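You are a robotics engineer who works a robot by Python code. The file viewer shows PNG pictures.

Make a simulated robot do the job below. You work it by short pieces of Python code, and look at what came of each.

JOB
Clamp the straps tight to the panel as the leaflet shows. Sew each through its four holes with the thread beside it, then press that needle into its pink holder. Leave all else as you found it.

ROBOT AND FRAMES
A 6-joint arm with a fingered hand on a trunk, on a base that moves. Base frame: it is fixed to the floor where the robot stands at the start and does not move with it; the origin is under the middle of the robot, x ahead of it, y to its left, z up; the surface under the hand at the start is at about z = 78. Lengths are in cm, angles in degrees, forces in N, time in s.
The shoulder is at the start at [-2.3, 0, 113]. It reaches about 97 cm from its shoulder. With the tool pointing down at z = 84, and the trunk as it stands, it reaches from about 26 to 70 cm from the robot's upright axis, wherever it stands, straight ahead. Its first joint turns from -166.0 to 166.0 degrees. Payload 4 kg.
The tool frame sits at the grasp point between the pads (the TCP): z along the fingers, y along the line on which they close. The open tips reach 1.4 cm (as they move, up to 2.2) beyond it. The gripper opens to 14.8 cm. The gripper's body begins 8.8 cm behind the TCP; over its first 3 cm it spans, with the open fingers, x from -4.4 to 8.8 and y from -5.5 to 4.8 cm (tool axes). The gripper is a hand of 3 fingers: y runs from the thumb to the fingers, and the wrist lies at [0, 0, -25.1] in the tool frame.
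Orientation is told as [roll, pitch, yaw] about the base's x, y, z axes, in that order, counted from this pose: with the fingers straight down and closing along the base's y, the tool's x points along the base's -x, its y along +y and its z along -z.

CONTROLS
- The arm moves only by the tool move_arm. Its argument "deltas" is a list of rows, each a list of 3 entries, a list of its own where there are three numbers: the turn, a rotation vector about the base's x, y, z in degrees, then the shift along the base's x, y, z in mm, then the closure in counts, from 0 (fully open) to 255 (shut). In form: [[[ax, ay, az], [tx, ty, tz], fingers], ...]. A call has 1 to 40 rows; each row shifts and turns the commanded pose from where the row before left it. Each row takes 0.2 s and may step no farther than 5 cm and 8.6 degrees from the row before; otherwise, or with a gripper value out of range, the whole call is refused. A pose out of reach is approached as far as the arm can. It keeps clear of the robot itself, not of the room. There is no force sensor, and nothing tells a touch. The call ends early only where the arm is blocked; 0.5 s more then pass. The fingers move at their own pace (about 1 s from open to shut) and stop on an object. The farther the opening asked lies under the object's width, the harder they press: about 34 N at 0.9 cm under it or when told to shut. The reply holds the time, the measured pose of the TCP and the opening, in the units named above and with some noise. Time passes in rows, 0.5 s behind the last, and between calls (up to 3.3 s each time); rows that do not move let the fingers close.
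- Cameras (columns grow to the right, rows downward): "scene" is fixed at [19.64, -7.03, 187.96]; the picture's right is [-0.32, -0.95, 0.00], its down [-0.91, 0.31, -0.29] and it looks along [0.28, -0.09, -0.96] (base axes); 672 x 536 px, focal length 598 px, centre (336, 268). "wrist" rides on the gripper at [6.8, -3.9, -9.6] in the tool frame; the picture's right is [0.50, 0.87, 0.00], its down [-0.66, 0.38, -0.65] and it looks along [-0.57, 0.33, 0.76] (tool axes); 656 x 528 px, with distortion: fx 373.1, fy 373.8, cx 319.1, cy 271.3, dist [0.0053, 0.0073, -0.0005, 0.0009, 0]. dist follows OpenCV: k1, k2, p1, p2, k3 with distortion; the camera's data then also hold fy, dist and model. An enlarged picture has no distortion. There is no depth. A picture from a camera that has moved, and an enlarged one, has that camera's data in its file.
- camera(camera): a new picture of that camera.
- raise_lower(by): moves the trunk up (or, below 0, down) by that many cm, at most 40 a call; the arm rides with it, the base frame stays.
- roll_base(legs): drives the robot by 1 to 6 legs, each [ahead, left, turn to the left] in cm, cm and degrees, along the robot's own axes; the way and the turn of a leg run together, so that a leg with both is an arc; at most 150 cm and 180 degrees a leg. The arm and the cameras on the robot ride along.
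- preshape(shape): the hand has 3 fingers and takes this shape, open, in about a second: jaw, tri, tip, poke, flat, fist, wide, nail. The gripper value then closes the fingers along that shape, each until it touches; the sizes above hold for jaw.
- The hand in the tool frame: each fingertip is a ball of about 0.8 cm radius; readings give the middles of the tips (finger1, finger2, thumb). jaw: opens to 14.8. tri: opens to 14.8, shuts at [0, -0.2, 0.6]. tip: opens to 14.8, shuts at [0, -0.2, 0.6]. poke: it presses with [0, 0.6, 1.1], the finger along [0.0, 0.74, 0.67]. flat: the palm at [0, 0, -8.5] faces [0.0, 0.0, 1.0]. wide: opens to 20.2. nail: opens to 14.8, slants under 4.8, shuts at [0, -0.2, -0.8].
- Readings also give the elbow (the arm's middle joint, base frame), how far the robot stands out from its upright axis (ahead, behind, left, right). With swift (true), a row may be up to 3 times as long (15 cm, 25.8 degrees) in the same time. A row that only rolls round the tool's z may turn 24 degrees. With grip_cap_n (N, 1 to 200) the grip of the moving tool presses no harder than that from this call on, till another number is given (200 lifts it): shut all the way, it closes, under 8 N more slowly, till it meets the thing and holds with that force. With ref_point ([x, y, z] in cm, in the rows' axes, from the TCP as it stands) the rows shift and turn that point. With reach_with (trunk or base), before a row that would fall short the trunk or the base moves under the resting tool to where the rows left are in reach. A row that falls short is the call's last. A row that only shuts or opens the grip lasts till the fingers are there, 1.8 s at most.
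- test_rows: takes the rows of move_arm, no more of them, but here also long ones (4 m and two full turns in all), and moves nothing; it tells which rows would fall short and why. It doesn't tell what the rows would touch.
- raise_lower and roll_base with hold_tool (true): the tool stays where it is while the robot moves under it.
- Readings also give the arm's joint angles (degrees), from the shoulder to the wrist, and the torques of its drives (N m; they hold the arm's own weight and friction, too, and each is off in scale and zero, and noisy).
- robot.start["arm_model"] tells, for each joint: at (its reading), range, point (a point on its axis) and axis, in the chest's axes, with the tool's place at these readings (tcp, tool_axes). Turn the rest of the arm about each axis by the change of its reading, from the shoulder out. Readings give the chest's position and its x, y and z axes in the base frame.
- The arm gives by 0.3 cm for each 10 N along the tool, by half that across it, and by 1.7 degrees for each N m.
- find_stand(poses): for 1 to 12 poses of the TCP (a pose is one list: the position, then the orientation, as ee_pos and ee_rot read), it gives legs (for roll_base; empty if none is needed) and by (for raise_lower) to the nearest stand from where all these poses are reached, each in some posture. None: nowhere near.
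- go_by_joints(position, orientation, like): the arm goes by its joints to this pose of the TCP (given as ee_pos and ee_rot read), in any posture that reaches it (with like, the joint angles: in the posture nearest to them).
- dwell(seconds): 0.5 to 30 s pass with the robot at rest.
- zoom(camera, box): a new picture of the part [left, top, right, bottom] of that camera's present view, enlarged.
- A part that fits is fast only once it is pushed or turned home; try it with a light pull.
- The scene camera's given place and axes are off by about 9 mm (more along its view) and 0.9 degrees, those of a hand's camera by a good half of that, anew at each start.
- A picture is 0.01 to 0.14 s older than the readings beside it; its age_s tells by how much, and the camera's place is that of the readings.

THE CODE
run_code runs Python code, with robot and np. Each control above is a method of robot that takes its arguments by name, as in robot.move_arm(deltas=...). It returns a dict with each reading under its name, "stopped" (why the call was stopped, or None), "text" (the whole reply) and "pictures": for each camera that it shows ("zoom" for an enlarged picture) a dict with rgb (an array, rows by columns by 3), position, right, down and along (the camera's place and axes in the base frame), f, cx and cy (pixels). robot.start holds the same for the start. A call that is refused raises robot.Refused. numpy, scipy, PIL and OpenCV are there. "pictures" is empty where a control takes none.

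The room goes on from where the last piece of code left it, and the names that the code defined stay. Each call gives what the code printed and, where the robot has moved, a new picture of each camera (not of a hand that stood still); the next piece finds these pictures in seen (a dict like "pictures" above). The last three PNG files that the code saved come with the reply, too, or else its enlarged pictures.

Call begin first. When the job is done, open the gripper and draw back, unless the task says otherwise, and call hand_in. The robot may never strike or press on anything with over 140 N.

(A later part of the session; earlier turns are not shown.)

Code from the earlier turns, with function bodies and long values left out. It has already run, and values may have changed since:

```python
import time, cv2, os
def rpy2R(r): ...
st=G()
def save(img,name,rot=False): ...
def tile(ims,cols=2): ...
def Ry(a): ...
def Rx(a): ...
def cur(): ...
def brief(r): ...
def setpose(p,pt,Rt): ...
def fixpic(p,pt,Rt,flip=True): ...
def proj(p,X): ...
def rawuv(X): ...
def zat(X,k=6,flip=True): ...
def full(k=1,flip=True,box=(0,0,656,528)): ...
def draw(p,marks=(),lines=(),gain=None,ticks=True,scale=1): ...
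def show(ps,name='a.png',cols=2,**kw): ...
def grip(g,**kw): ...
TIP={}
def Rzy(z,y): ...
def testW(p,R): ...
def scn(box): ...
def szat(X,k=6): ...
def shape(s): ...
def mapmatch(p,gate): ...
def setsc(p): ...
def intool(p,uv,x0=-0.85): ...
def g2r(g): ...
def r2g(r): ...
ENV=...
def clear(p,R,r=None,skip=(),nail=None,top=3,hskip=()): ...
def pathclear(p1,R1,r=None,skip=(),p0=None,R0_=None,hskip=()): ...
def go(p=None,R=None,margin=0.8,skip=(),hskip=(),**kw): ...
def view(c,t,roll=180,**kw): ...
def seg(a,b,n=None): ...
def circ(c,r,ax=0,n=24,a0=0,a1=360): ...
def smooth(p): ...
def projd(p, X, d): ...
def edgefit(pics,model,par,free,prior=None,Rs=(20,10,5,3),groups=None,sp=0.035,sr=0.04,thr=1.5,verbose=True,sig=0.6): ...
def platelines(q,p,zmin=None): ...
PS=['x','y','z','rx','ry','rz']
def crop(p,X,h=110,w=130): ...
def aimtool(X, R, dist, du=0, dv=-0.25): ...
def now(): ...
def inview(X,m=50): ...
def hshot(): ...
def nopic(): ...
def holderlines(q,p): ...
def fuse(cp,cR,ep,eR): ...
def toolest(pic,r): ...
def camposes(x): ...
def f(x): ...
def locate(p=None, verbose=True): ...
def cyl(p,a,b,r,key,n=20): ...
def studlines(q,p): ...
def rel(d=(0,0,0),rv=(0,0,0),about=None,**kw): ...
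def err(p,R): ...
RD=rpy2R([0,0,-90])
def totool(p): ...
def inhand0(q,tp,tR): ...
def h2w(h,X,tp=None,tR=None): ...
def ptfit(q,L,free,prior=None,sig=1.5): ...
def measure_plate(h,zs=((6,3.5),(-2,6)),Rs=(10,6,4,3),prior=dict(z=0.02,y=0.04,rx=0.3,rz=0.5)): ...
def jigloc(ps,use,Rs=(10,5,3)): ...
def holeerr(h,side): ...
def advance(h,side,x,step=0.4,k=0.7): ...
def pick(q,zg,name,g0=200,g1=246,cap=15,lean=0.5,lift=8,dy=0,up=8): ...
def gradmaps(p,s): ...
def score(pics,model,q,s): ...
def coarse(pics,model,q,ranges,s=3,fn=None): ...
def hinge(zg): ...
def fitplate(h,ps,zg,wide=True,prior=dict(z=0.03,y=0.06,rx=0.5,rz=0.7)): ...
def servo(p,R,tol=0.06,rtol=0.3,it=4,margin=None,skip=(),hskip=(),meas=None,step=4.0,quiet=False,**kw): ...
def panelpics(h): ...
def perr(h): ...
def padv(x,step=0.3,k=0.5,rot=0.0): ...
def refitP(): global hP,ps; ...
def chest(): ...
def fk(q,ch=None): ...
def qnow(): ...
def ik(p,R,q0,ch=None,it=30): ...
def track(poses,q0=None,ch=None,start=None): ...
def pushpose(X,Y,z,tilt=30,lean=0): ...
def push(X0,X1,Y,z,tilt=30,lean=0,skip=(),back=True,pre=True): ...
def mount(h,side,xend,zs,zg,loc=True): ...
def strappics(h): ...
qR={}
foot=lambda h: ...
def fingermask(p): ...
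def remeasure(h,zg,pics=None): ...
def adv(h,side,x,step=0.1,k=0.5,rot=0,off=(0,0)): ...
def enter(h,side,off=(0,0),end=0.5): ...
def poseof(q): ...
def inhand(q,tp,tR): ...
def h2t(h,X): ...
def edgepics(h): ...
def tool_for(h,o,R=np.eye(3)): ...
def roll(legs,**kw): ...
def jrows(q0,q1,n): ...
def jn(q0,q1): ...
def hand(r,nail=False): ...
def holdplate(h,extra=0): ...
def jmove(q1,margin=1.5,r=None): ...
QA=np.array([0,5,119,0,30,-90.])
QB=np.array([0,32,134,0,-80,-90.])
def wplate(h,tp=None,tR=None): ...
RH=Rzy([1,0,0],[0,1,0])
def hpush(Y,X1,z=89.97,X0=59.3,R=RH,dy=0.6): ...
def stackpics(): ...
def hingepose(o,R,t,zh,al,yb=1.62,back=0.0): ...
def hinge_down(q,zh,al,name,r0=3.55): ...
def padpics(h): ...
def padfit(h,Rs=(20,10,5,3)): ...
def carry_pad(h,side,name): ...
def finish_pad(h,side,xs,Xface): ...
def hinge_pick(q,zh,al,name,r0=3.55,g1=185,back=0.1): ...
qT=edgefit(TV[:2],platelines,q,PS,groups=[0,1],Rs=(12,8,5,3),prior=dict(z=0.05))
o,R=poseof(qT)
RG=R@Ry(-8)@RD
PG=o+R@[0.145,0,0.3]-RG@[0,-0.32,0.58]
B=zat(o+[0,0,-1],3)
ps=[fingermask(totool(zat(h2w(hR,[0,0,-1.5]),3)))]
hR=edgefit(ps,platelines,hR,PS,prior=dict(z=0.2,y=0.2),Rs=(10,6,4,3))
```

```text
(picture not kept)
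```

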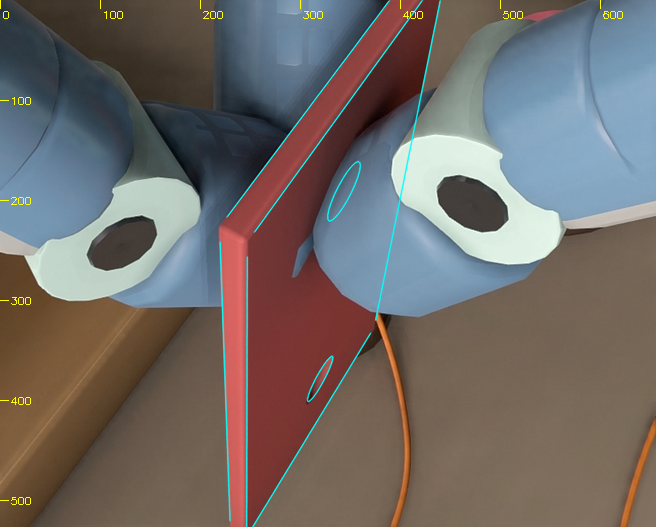

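```python
nopic()
del ENV['padT']; holdplate(hR)
def to_slot(h,Y=37.0,lean=15,pics=None):
    ft=lambda:h2w(h,[h['t']/2,0,h['bot']])
    p,R=tool_for(h,[50.52-h['t']/2,Y,78.8-h['bot']])
    p0,R0_=cur(); go([min(p0[0],52),p0[1],98],step=3,quiet=True); go([p[0],p[1],98],R,step=3,quiet=True); go(p+[0,0,5],step=2,quiet=True); now()
    servo(p+[0,0,2.3],R,tol=0.08,it=4,step=1); print('foot',ft()); rel([0,0,78.9-ft()[2]],step=0.3); now(); f0=ft(); print('foot',f0)
    rel([-0.15,0,0],[0,lean,0],about=f0,n=10); now(); return f0
f0=to_slot(hR); A=zat(f0+[0,0,4],2.5)
grip(200,grip_cap_n=30); robot.dwell(seconds=1); now(); print(st.last['grip_width'],st.tips.tolist()); B=zat(f0+[0,0,4],2.5); st.held=None
show([A,B])
```

```text
servo 4 at [50.72 37.01 88.76] err [ 0.09  0.01 -0.09] [ 0.11  0.07 -0.27] w 0.08
foot [50.438 36.976 81.186]
foot [50.56  36.883 78.736]
3.27 [[1.97, 1.16, 0.63], [-2.01, 1.16, 0.59], [0.05, -2.43, 0.54]]
at 1259 s; pictures: scene, wrist, z.png, a.png
```

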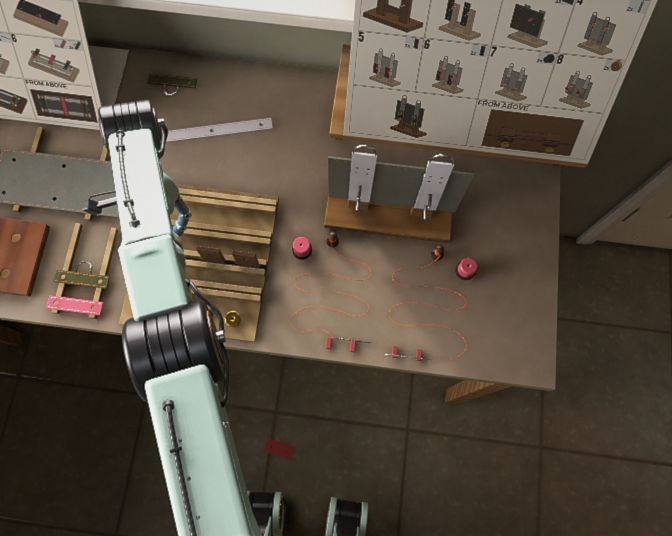

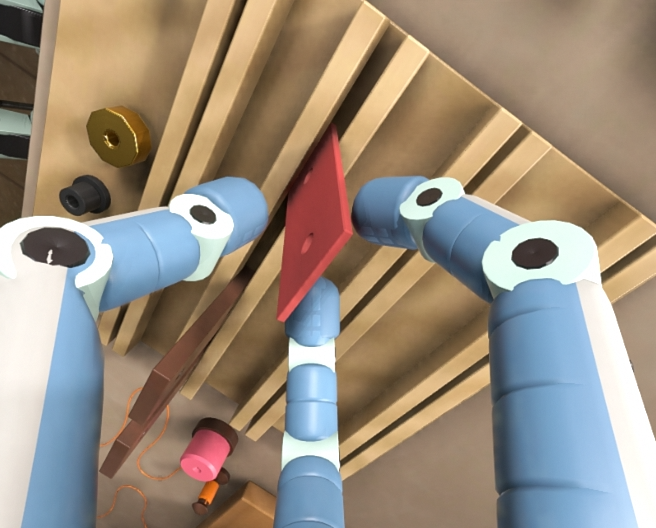

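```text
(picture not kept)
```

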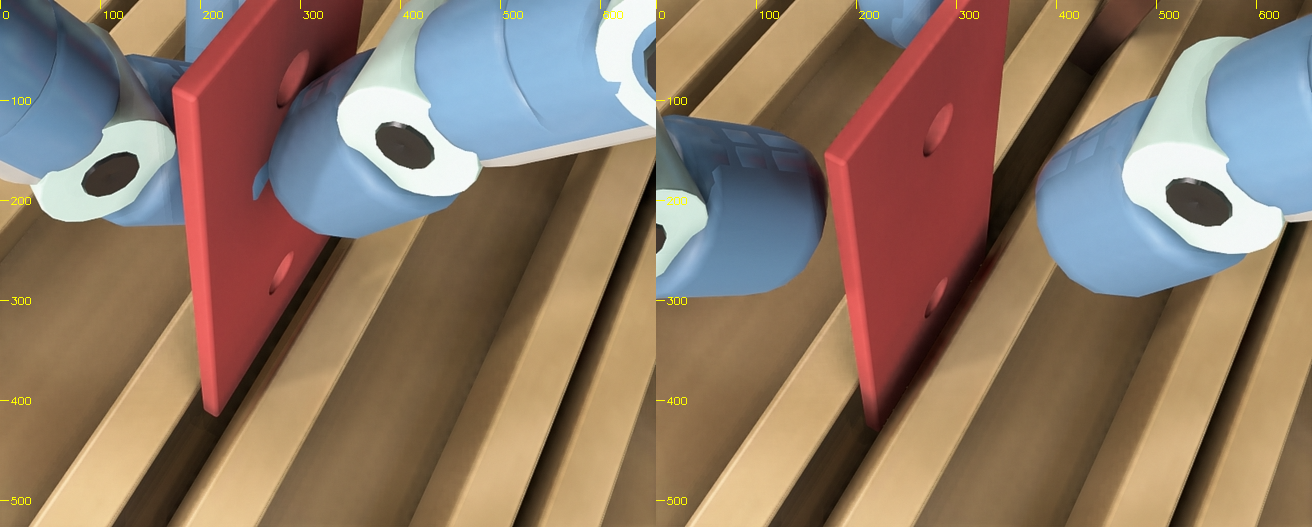

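```python
nopic()
grip(160); rel(-st.tR[:,2]*6,step=1); rel([-4,0,6],[0,-12,0]); grip(0)
ENV['padS']=([50,34.8,79],[53.5,39.2,87.3])
def slotfit(Y=36.9):
    TV=[]
    for c,t in [([38,48,101],[51.5,Y,83]),([34,33,101],[51.5,Y,83])]:
        view(c,t,margin=1.5); TV.append(zat([51.7,Y,83.5],3.8))
    TV.append(szat([51.7,Y,83.5],6))
    q=dict(qR[0],id='T%f'%time.time(),x=52.1,y=Y,z=85.35,ry=16,zlo=-4.3)
    q=coarse(TV[:2],platelines,q,dict(x=np.arange(-.3,.31,.1),y=np.arange(-.6,.61,.1),ry=np.arange(-4,4.1,1)),4,hinge(-6.8))
    q=edgefit(TV[:2],platelines,q,PS,groups=[0,1],Rs=(12,8,5,3),prior=dict(z=0.1))
    save(tile([draw(p,lines=platelines(q,p),gain=1.2) for p in TV[:2]]),'a.png'); print(poseof(q)[0]+poseof(q)[1]@[0.15,0,-6.8]); return q
qT=slotfit()
def edge3pose(o,R,t,back=0.0,rr=3.05):
    Rt=R@Rx(150)@RH; return o+R@[t/2+back,0,1.8+0.65-rr]-Rt@[0,0,0.58],Rt
p,Rt=edge3pose(*poseof(qT),0.29); print(p,clear(p,Rt,3.6,skip=('padS',),top=4)); print((np.array([[3.1,1.8,.58],[-3.1,1.8,.58],[0,-3.6,.58]])@Rt.T+p-poseof(qT)[0])@poseof(qT)[1])
p2,R2=edge3pose(TIP['RU']+[-2,0,0],np.eye(3),0.29)
track([([46,20,100],R2),(p+[-6,0,8],Rt),(p,Rt),(p+[-3,0,10],R2),(p2+[-4,0,5],R2),(p2,R2),(p2+[3.5,0,0],R2)],q0=np.r_[QB[:5],60])
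```

```text
Traceback (most recent call last):
  File "code39", line 12, in rel
    kw.setdefault('quiet',True); return mv(p+d,Q@R,**kw)
                                        ~~^^^^^^^^^^^^^^
  File "code12", line 3, in mv
    return move(None if pW is None else w2b(pW), None if RWt is None else RW@RWt, **kw)
  File "code6", line 18, in move
    r=send(rows_to(st.p,st.R,p,R,g,step,astep,n),**kw)
  File "code18", line 11, in send
    if 'every row is in reach' not in t: raise RuntimeError(t)
                                         ^^^^^^^^^^^^^^^^^^^^^
RuntimeError: would fall short: row 4, 6 (row 4: the arm is stretched; short by 1.1 cm and 0.0 degrees; no clear posture reaches the last pose from here; it does with the base 10.0 cm ahead and 0.0 to the left; it does with the tool turned by [5.0, -14.0, -4.0] degrees about the base axes; with reach_with the robot looks for a place from which the rows are in reach)
fingertips at the last pose, as now bent (base frame): [[67.7, 11.4, 90.6], [65.0, 5.8, 90.4], [61.8, 10.7, 92.1]]
at 1263 s; pictures: scene, wrist, z.png
```

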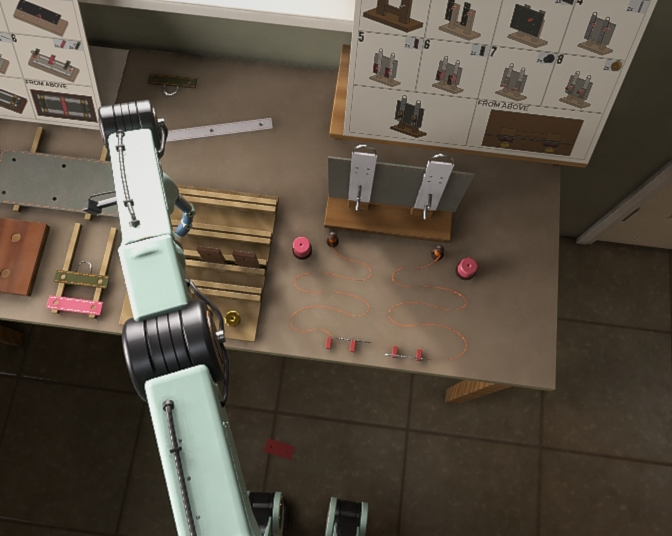

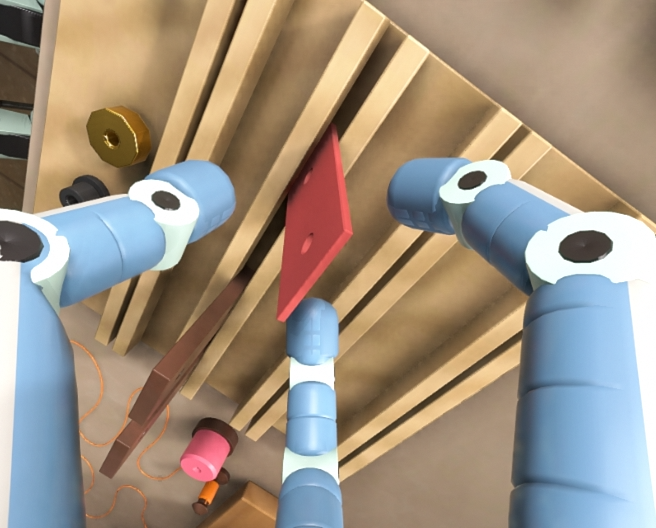

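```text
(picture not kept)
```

```python
nopic()
rel([1.0,0,4.0],[0,-12,0],step=1); rel([-4,0,6],[0,-5,0]); grip(0)
ENV['padS']=([50,34.8,79],[53.5,39.2,87.3])
def slotfit(Y=36.9):
    TV=[]
    for c,t in [([38,46,101],[51.5,Y,83]),([34,31,101],[51.5,Y,83])]:
        view(c,t,margin=1.5); TV.append(zat([51.7,Y,83.5],3.8))
    q=dict(qR[0],id='T%f'%time.time(),x=52.1,y=Y,z=85.35,ry=16,zlo=-4.3)
    q=coarse(TV[:2],platelines,q,dict(x=np.arange(-.3,.31,.1),y=np.arange(-.6,.61,.1),ry=np.arange(-4,4.1,1)),4,hinge(-6.8))
    q=edgefit(TV[:2],platelines,q,PS,groups=[0,1],Rs=(12,8,5,3),prior=dict(z=0.1))
    save(tile([draw(p,lines=platelines(q,p),gain=1.2) for p in TV[:2]]),'a.png'); print(poseof(q)[0]+poseof(q)[1]@[0.15,0,-6.8]); return q
qT=slotfit()
def edge3pose(o,R,t,back=0.0,rr=3.05):
    Rt=R@Rx(150)@RH; return o+R@[t/2+back,0,1.8+0.65-rr]-Rt@[0,0,0.58],Rt
p,Rt=edge3pose(*poseof(qT),0.29); print(p,clear(p,Rt,3.6,skip=('padS',),top=4)); print((np.array([[3.1,1.8,.58],[-3.1,1.8,.58],[0,-3.6,.58]])@Rt.T+p-poseof(qT)[0])@poseof(qT)[1])
p2,R2=edge3pose(TIP['RU']+[-2,0,0],np.eye(3),0.29)
_=track([([50,20,100],R2),(p+[-6,0,8],Rt),(p,Rt),(p+[-1,0,10],R2),(p2+[-4,0,5],R2),(p2,R2),(p2+[3.5,0,0],R2)],q0=np.r_[QB[:5],60])
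```

```text
t 1271.7 W [44.48 41.33 91.4 ] [  1.   -0.8 -64. ] w 14.77 J [-34, 43, 79, -7, 52, 14]
t 1274.8 W [41.95 33.52 92.09] [  2.6  -4.2 -11.5] w 14.77 J [-29, 32, 99, -7, 38, -42]
x=52.365(0.031) y=36.881(0.028) z=85.245(0.029) rx=0.529(0.111) ry=18.832(0.176) rz=0.960(0.208) | n [194, 194] med [0.5, 0.4]
[50.311 36.909 78.761]
[51.759 36.876 84.817] [(1.49, 'rails', 'f22'), (2.57, 'B0', 'f21'), (3.29, 'C1', 'palm'), (3.29, 'rack', 'f22')]
[[ 0.145 -0.009  2.985]
 [ 0.145 -3.109 -2.385]
 [ 0.145  3.118 -2.4  ]]
  q [-22.  43. 134.  24. -94.  59.] min|j6| 83  limit margin 12  minJ2 34 err 0.00
  q [-45.  45. 120.  50. -69.  49.] min|j6| 69  limit margin 14  minJ2 43 err 0.00
  q [-39.  58. 106.  43. -67.  50.] min|j6| 67  limit margin 30  minJ2 48 err 0.00
  q [-42.  55. 111.  43. -87.  50.] min|j6| 72  limit margin 28  minJ2 55 err 0.00
  q [ 25.  49. 123. -23. -90.  63.] min|j6| 88  limit margin 17  minJ2 48 err 0.00
  q [ 22.  57. 112. -20. -88.  64.] min|j6| 88  limit margin 26  minJ2 52 err 0.00
  q [ 21.  58. 106. -19. -83.  65.] min|j6| 83  limit margin 30  minJ2 58 err 0.00
at 1276 s; pictures: scene, wrist, z.png, a.png
```

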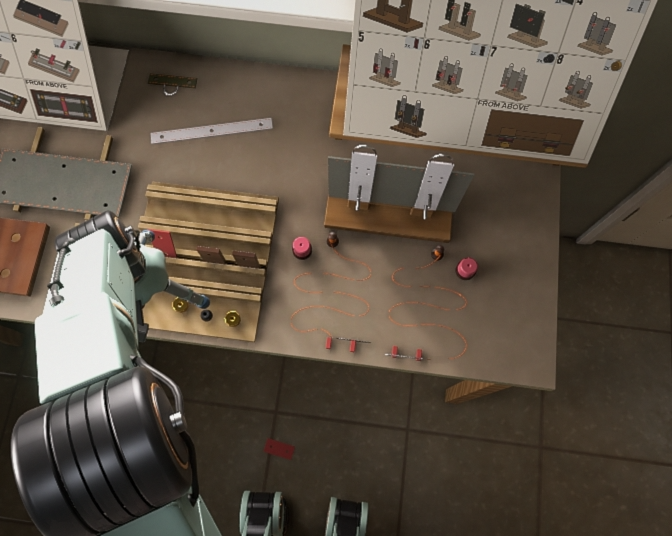

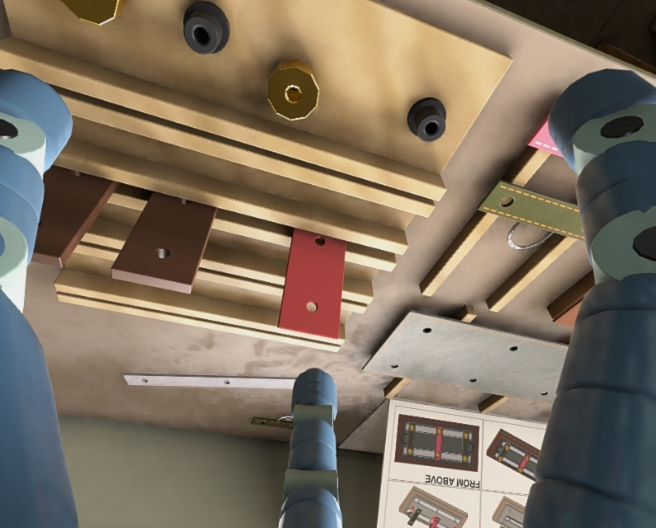

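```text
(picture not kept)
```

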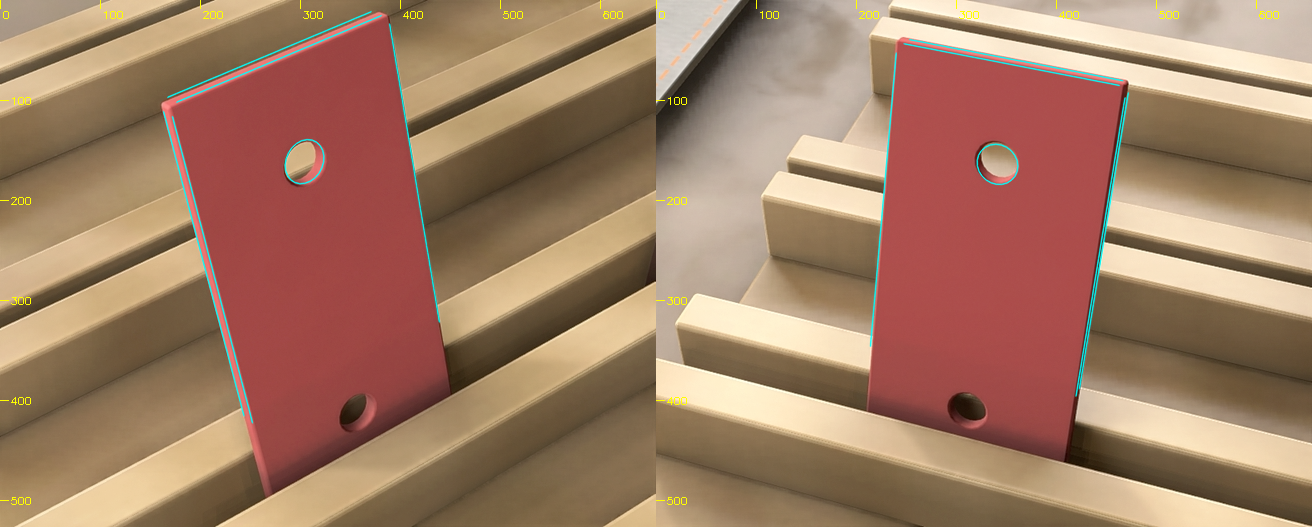

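```python
nopic()
grip(r2g(3.7)); go([43,12,104],rpy2R([0,0,-10])); jmove(QA); jmove(QB); jmove(np.r_[QB[:5],60])
def edge3_approach(q,r0=3.65):
    o,R=poseof(q); p,Rt=edge3pose(o,R,q['t'],0.05); ax=Rt[:,2]
    go([50,22,100],Rx(150)@RH,g=r2g(r0),quiet=True); go(p-ax*5+[0,0,7],Rt,quiet=True); go(p-ax*4,quiet=True)
    servo(p-ax*1.6,Rt,tol=0.08,it=4,step=1); servo(p,Rt,tol=0.08,it=3,step=0.4)
    print(((st.tp+st.tips@st.tR.T-o)@R).round(2).tolist())
edge3_approach(qT)
o,R=poseof(qT); B=zat(o+R@[0,0,-1.5],1.8); C=szat(o,6); save(tile([draw(p,lines=platelines(dict(qT,id='t3'),p),gain=1.2) for p in(B,C)]),'a.png')
```

```text
t 1283.4 W [ 42.98  11.66 104.04] [  0.1   0.  -10.1] w 5.88 J [-5, 15, 103, -1, 54, -72]
t 1284.8 W [ 43.18   7.71 105.  ] [ -0.3 -18.3   2.2] w 5.88 J [0, 5, 119, -1, 30, -89]
t 1287.6 W [ 54.42   8.08 104.12] [ -1.3 -86.8   3.5] w 5.88 J [0, 32, 134, 0, -81, -90]
t 1292.8 W [ 54.63   8.08 104.15] [ 83.7  60.2 -93.3] w 5.88 J [0, 32, 134, 0, -81, 60]
servo 4 at [50.23 36.88 85.42] err [ 0.06 -0.02 -0.11] [-0.08  0.18  0.26] w 5.88
servo 2 at [51.88 36.91 84.8 ] err [-0.07 -0.04  0.  ] [-0.02  0.22 -0.17] w 5.88
[[0.26, -0.03, 3.09], [0.34, -3.26, -2.45], [0.32, 3.34, -2.49]]
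at 1308 s; pictures: scene, wrist, z.png, a.png
```

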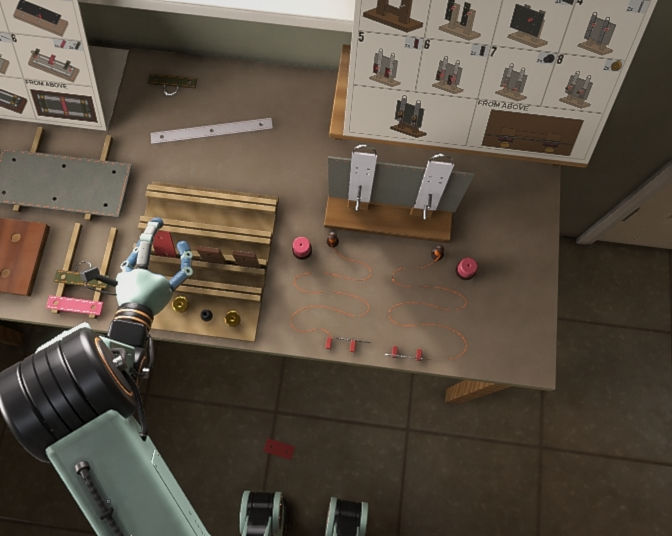

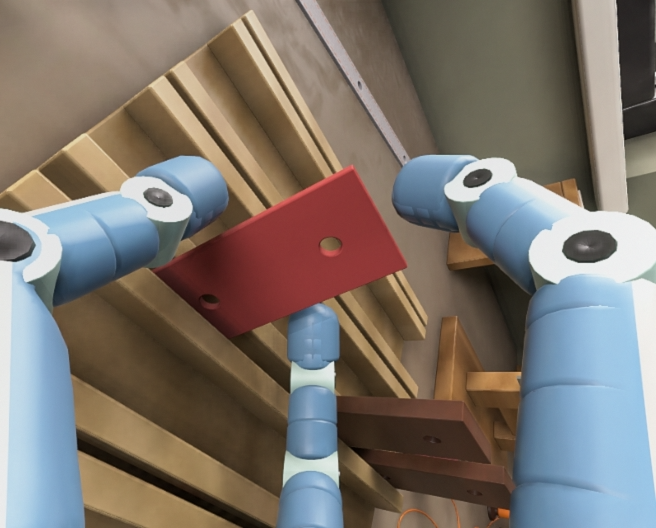

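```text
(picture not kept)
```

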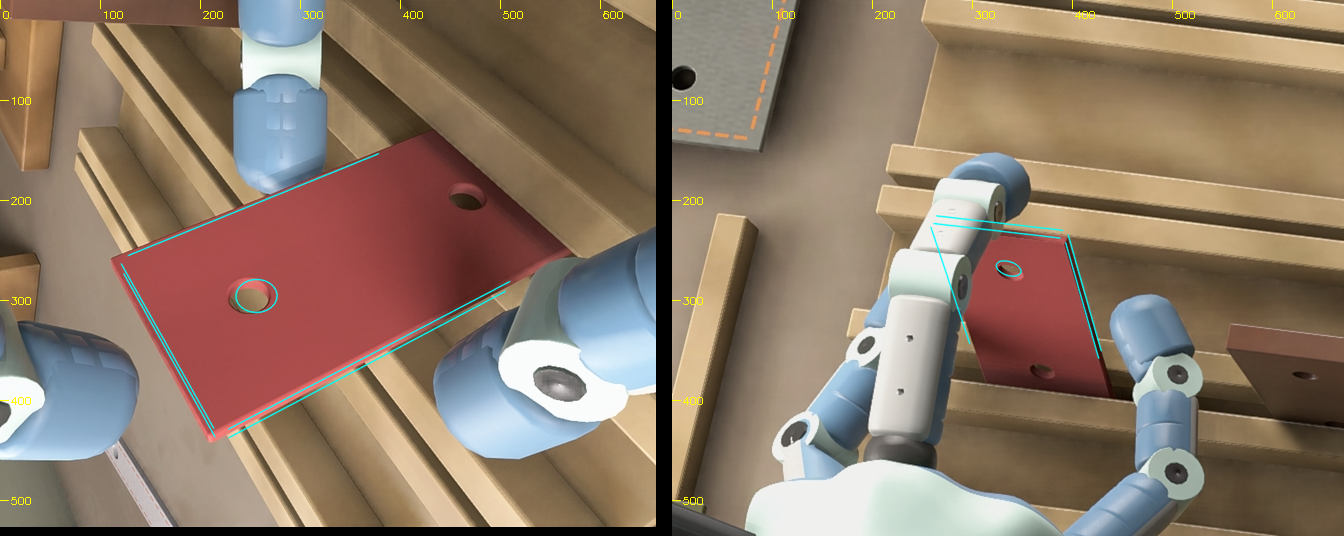

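```python
nopic()
grip(186,grip_cap_n=6); robot.dwell(seconds=1); now(); print(st.last['grip_width'],((st.tp+st.tips@st.tR.T-o)@R).round(2).tolist())
hR=inhand(qT,st.tp,st.tR); hR['zlo']=-4.3
def padpics(h): return [fingermask(totool(zat(h2w(h,[0,0,-2.3]),1.9)))]
hR,ps=padfit(hR,(14,8,5,3))
save(draw(ps[0],lines=platelines(hR,ps[0]),gain=1.3),'a.png')
```

```text
3.95 [[0.21, 0.04, 2.16], [0.35, -2.36, -1.98], [0.26, 2.5, -2.0]]
x=0.177(0.058) y=0.453(0.065) z=-0.042(0.150) rx=-0.563(0.346) ry=6.421(0.651) rz=-3.904(1.792) | n [58] med [0.7]
tips in plate [[0.24, -0.06, 2.3], [1.0, -2.4, -1.8], [0.58, 2.44, -1.83]] w 3.95
at 1315 s; pictures: scene, wrist, z.png, a.png
```

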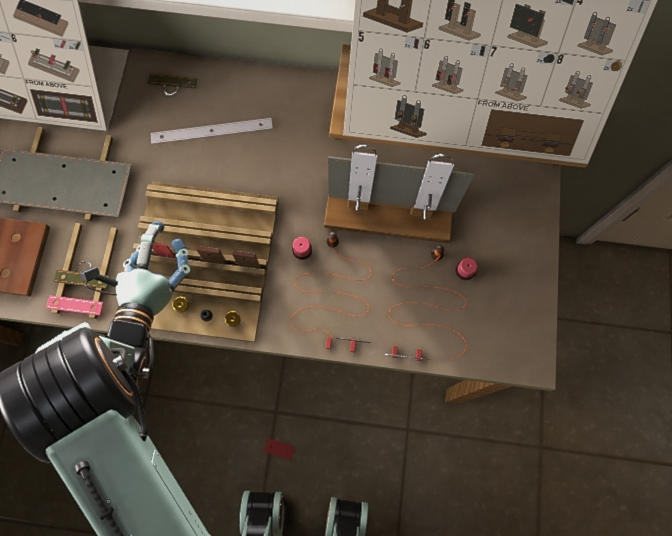

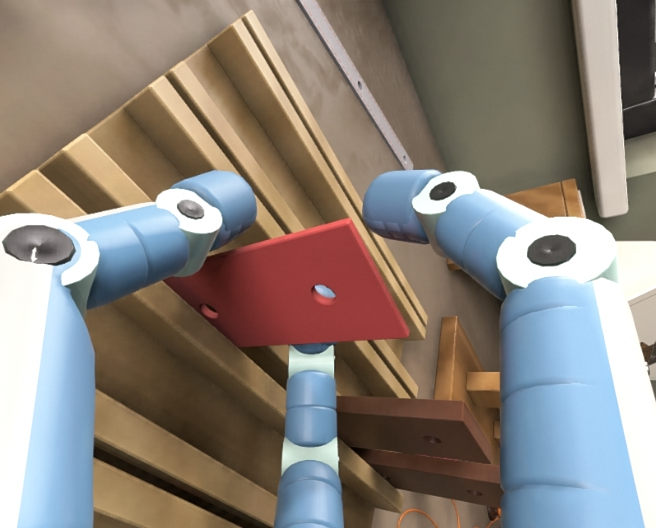

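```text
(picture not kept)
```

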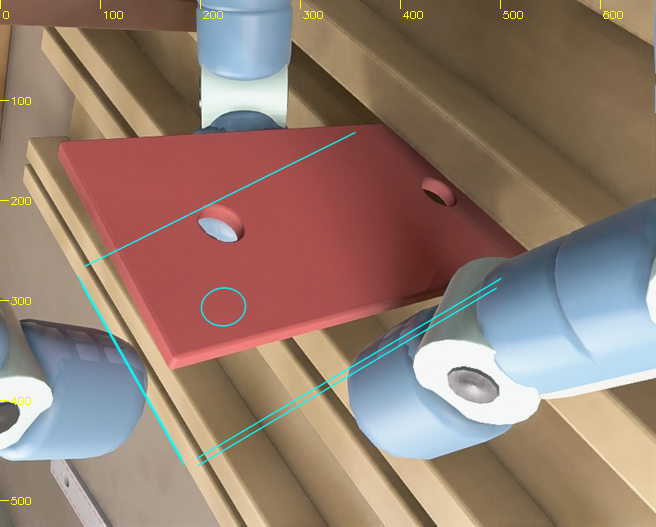

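```python
import inspect
nopic()
print(now())
print(st.tips)
```

```text
(array([51.877, 36.913, 84.801]), array([[ 0.268,  0.174,  0.947],
       [ 0.497, -0.867,  0.019],
       [ 0.825,  0.466, -0.319]]))
[[ 2.37  1.37  0.54]
 [-2.41  1.37  0.66]
 [ 0.   -2.85  0.58]]
at 1319 s; pictures: scene, wrist, z.png
```

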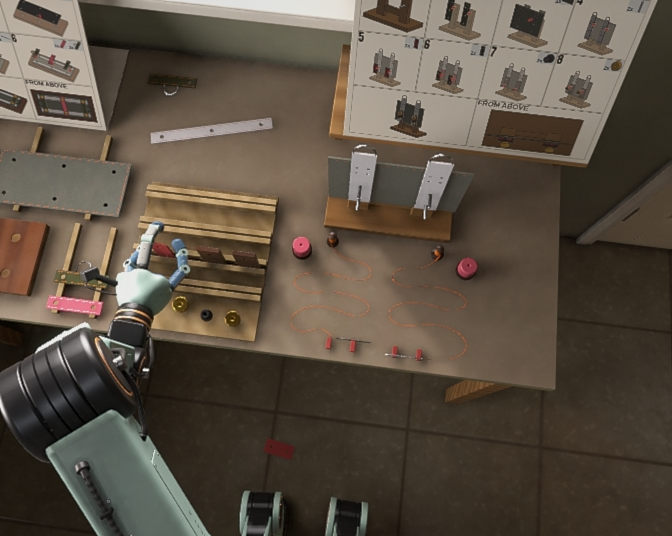

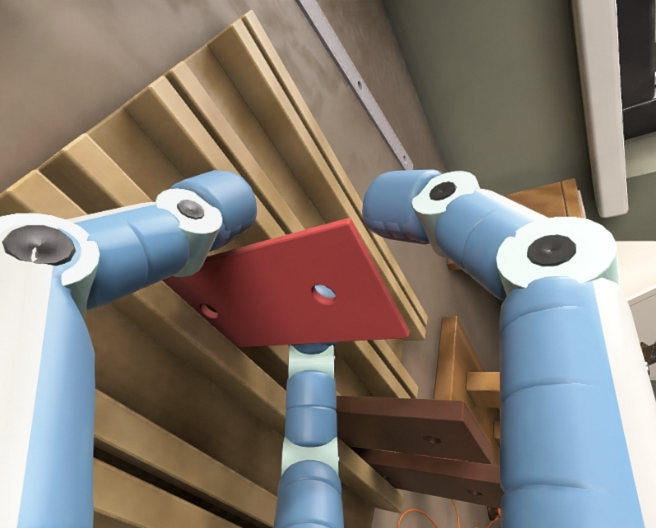

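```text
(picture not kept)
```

```python
nopic()
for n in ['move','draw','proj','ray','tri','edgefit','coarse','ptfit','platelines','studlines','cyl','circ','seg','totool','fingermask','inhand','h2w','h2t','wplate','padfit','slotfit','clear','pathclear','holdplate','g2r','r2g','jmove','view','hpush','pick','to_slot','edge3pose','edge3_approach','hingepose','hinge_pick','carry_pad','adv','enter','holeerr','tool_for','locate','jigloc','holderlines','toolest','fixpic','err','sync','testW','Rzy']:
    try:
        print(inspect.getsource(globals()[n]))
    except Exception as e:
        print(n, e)
```

```text
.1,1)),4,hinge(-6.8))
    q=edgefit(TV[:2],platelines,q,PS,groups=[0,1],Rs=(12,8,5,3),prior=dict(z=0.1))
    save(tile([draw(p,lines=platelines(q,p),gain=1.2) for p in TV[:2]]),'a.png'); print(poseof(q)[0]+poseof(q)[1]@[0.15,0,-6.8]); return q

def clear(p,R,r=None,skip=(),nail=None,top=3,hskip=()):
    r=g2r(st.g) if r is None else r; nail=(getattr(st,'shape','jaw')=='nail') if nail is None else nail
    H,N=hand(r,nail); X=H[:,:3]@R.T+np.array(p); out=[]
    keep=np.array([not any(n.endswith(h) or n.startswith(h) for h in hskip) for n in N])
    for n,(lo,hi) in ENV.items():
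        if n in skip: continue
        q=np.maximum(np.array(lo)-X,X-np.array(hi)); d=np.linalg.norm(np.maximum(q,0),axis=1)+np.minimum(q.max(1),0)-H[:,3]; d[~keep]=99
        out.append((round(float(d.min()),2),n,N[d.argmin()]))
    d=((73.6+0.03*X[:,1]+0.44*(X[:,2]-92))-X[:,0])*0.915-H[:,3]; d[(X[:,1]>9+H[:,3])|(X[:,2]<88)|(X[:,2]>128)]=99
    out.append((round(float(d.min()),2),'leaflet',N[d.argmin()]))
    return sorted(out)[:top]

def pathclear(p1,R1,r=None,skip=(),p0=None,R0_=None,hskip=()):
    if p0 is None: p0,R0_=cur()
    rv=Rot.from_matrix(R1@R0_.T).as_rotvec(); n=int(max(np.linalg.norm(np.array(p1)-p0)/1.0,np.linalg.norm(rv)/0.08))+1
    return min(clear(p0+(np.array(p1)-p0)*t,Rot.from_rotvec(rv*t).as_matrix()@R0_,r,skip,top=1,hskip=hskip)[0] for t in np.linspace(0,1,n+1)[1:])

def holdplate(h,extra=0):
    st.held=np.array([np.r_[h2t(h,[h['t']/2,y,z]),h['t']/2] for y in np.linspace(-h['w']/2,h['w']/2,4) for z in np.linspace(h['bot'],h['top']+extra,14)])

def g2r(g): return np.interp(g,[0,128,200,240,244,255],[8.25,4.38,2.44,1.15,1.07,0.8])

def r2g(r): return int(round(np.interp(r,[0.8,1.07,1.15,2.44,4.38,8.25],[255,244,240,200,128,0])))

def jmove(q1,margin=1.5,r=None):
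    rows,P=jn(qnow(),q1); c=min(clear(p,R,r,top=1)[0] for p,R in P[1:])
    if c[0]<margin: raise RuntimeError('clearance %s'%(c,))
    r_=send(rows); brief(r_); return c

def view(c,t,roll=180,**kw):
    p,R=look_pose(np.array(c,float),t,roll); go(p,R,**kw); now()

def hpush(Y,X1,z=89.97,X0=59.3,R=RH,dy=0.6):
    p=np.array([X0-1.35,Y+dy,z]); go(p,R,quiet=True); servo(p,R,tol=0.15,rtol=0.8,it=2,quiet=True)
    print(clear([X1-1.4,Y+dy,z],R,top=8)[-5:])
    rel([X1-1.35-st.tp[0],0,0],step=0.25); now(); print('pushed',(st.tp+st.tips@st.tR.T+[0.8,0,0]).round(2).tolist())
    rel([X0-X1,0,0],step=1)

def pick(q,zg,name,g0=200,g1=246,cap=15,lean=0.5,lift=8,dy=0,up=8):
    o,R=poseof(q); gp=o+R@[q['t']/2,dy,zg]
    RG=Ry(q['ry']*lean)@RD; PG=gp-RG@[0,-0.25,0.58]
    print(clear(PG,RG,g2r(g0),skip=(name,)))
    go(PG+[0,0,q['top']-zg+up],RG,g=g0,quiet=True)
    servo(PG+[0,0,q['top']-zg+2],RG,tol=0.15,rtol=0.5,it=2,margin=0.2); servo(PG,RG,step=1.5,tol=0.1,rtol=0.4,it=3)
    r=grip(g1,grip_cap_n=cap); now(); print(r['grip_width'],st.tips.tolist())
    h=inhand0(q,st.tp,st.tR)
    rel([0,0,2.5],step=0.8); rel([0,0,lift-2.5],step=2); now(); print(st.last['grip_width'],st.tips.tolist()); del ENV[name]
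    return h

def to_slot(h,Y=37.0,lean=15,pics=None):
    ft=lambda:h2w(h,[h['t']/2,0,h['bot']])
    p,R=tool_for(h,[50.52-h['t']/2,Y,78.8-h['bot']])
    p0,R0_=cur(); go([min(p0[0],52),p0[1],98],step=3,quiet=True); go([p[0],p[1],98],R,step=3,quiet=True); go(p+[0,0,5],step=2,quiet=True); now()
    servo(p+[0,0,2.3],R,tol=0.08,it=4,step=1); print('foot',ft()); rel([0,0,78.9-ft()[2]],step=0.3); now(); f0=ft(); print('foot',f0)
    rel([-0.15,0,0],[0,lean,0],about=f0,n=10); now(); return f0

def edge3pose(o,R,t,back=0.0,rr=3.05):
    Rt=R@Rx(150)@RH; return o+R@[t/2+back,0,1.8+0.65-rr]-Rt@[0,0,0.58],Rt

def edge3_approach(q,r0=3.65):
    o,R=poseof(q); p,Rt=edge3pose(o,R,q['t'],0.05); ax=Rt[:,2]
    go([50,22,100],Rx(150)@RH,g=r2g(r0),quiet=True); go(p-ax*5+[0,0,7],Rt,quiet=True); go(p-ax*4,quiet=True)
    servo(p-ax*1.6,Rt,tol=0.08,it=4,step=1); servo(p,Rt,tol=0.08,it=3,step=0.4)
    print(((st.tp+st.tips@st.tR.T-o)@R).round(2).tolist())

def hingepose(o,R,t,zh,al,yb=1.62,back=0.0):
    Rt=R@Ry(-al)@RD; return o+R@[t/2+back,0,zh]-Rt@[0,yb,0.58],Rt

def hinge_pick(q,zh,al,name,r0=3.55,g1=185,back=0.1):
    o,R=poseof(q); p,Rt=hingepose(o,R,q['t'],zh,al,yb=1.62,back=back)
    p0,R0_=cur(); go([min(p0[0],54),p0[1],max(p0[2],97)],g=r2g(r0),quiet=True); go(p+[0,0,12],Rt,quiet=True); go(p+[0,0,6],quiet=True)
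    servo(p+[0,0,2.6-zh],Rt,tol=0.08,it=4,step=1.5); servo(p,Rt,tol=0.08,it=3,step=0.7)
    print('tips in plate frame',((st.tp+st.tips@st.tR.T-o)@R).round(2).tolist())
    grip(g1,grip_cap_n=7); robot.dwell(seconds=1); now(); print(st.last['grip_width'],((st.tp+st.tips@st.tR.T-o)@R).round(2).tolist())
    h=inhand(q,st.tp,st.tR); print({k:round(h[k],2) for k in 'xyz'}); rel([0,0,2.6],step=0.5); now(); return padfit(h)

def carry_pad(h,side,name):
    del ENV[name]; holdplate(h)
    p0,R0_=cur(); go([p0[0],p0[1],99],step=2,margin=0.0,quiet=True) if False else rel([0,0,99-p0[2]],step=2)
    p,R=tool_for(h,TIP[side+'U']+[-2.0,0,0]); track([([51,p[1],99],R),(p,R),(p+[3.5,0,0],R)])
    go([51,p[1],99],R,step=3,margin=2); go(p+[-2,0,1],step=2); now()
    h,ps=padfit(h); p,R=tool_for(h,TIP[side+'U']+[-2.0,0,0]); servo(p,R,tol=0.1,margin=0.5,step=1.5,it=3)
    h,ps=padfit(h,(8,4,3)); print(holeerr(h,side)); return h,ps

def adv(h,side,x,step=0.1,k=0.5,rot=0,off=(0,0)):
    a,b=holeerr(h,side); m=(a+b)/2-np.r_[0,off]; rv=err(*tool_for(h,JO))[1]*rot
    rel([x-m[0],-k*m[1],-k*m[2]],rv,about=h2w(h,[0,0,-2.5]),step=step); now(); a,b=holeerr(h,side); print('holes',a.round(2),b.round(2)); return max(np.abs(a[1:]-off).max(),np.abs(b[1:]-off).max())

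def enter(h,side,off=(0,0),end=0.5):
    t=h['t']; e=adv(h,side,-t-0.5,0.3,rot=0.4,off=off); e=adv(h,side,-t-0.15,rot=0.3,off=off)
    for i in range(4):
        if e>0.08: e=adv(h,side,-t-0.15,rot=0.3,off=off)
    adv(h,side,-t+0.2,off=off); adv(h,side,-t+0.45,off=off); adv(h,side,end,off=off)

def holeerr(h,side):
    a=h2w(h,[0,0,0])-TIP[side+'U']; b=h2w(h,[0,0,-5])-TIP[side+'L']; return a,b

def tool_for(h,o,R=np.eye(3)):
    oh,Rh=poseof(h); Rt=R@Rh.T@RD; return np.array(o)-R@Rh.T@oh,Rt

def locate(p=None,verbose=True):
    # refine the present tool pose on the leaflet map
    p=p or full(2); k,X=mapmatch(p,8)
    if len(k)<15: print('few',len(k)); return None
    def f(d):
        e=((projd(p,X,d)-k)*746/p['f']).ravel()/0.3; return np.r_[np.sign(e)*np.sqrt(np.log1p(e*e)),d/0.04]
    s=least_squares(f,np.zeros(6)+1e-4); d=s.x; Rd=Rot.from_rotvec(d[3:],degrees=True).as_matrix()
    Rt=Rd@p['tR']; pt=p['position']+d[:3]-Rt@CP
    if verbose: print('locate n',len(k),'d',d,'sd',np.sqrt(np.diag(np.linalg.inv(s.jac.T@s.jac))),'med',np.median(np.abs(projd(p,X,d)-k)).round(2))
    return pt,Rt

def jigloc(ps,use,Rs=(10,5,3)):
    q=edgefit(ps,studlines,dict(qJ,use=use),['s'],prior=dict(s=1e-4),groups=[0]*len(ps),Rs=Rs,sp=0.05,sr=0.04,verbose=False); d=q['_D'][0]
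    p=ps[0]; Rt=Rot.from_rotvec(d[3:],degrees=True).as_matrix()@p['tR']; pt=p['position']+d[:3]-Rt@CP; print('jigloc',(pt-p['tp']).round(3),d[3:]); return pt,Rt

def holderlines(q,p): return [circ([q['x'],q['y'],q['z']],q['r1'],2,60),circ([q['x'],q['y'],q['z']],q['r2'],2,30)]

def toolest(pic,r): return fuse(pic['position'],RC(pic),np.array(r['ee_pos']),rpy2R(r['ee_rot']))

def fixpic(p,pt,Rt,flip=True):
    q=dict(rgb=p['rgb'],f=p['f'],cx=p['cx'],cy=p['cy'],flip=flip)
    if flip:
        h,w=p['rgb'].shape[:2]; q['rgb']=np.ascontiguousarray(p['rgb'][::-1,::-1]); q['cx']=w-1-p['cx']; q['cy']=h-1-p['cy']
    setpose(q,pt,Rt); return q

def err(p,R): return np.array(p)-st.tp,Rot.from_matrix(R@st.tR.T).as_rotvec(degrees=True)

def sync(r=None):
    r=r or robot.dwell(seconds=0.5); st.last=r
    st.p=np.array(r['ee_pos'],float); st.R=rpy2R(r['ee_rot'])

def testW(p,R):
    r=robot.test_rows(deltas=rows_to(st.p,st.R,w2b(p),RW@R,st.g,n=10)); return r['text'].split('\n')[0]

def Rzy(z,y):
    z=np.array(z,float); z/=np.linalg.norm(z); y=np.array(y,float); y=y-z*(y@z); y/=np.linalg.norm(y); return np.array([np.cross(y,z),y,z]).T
at 1319 s; pictures: z.png
```

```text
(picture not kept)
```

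```python
nopic()
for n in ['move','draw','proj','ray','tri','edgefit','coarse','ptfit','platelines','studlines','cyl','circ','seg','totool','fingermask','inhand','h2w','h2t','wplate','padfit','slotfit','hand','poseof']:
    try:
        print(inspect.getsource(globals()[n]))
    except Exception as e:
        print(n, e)
```

```text
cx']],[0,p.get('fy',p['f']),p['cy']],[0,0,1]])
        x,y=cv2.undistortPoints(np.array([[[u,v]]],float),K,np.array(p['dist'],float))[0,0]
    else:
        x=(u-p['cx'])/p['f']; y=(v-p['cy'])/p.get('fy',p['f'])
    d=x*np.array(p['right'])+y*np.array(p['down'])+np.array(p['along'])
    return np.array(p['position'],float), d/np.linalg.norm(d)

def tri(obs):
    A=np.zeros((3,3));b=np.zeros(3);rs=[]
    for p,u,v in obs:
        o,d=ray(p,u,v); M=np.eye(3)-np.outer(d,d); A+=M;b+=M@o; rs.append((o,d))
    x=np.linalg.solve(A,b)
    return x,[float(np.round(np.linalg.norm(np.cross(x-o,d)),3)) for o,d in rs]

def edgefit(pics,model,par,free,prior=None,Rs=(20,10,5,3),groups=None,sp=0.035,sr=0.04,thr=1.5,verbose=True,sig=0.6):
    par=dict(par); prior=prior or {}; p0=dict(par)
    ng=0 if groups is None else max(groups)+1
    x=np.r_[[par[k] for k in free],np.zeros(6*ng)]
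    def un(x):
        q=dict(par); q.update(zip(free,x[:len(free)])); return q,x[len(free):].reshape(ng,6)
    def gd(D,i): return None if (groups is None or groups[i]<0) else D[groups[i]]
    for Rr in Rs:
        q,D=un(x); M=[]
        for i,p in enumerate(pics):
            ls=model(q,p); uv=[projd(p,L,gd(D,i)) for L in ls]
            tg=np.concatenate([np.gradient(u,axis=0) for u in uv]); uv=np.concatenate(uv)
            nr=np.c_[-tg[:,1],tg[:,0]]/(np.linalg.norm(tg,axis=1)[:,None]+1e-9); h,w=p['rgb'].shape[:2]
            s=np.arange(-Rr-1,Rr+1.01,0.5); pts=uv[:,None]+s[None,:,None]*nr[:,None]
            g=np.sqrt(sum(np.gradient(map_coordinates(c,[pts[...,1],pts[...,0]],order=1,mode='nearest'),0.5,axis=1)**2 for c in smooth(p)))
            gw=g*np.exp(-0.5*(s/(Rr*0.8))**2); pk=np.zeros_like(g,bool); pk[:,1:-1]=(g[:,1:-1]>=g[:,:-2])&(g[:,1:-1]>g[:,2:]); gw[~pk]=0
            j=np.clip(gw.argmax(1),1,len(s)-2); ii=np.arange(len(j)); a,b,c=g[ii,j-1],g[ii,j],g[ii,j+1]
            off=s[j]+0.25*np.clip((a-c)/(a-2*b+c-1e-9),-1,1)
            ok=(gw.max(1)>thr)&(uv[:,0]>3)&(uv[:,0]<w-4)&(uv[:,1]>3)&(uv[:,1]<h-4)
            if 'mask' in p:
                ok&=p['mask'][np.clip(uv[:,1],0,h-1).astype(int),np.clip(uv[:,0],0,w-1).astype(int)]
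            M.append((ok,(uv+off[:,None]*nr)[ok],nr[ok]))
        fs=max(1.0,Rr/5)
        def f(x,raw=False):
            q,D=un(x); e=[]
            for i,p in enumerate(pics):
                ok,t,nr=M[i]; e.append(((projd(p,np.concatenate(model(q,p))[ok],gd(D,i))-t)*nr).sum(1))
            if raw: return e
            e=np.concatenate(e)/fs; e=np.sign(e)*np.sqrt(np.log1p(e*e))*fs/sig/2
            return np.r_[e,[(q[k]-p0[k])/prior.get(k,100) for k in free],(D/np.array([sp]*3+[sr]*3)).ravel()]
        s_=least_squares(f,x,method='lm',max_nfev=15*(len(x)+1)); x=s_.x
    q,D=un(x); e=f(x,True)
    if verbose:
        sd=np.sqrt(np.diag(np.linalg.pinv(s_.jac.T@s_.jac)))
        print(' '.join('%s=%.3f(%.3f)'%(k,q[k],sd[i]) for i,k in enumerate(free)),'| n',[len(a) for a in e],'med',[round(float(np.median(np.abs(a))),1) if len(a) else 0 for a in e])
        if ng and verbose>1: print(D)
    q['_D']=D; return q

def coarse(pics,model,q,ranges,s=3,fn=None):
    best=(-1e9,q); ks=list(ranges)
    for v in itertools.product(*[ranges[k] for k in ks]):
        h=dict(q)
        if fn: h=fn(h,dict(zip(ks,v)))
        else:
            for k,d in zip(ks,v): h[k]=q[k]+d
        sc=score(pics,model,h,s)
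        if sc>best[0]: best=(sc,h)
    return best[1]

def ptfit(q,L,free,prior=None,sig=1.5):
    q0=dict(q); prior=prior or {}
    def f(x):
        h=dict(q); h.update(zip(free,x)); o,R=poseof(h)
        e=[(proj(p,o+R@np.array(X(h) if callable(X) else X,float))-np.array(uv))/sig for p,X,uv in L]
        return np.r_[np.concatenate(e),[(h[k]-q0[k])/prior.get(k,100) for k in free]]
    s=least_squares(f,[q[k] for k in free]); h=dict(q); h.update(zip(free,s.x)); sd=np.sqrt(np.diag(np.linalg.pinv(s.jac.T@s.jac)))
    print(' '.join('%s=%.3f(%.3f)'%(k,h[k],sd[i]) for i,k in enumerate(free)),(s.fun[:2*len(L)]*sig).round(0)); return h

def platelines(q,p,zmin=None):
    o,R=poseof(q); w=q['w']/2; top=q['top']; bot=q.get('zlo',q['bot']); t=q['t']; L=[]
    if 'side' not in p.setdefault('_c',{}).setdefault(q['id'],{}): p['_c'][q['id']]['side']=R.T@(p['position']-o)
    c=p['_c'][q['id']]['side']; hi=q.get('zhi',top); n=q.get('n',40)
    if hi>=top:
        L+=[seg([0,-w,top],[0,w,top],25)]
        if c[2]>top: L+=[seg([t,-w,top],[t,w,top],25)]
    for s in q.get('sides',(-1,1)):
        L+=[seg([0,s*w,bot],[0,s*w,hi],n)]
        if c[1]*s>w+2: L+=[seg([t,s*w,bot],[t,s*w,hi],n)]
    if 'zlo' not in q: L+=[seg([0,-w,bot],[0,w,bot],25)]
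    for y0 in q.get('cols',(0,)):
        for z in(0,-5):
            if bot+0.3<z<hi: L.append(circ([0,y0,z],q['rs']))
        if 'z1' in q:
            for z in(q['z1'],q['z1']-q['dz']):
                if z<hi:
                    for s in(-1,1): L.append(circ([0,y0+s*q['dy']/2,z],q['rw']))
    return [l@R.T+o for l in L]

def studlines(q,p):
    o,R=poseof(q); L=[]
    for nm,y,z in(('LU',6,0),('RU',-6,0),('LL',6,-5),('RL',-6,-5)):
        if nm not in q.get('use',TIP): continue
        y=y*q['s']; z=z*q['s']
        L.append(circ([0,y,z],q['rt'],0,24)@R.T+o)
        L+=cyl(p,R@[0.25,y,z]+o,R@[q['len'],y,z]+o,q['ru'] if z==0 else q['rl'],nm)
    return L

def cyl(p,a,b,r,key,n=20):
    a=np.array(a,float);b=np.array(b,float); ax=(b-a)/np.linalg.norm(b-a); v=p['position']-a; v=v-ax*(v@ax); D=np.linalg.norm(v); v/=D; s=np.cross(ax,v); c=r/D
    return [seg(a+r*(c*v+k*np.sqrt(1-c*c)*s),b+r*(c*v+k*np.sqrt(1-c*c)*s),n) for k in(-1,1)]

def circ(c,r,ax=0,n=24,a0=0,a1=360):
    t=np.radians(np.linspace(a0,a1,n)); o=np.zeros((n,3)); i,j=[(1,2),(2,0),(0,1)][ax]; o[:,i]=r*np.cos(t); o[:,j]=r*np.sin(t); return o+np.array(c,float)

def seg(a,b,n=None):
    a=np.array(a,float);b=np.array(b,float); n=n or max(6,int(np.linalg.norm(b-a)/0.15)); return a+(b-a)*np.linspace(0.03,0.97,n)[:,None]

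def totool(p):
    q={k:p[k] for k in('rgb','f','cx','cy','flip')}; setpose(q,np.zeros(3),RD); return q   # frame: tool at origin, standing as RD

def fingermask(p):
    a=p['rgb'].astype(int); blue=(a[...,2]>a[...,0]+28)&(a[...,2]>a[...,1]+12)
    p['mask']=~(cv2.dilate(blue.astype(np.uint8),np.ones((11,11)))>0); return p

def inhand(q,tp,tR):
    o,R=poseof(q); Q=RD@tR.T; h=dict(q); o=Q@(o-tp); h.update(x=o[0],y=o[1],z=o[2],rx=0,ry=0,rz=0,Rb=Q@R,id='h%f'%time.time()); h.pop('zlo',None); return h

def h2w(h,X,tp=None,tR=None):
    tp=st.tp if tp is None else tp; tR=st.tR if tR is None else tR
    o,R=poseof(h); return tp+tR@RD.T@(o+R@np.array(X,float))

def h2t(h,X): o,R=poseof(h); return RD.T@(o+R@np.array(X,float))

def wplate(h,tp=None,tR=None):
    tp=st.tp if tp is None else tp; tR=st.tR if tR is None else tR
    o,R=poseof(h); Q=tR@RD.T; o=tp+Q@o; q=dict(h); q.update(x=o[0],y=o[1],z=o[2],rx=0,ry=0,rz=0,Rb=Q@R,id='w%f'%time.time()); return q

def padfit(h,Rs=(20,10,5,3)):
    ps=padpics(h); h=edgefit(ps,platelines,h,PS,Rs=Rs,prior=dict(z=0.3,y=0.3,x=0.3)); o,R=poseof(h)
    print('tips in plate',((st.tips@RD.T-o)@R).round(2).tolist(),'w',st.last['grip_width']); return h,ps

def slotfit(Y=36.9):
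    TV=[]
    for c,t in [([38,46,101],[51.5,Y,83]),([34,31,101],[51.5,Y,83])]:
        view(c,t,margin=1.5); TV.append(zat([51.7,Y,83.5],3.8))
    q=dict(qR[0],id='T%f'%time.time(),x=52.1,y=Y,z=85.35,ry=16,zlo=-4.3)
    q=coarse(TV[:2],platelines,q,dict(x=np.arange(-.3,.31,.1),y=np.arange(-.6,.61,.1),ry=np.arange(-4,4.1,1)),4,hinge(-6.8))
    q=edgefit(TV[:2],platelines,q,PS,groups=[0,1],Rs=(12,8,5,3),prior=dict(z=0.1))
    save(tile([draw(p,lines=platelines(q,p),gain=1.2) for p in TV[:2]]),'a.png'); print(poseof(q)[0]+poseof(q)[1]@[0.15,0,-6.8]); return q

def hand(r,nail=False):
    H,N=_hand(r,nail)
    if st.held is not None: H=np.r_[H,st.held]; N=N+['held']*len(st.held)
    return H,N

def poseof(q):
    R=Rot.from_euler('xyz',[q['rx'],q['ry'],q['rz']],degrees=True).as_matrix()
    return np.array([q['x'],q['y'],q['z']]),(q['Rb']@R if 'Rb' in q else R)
at 1319 s; pictures: z.png
```

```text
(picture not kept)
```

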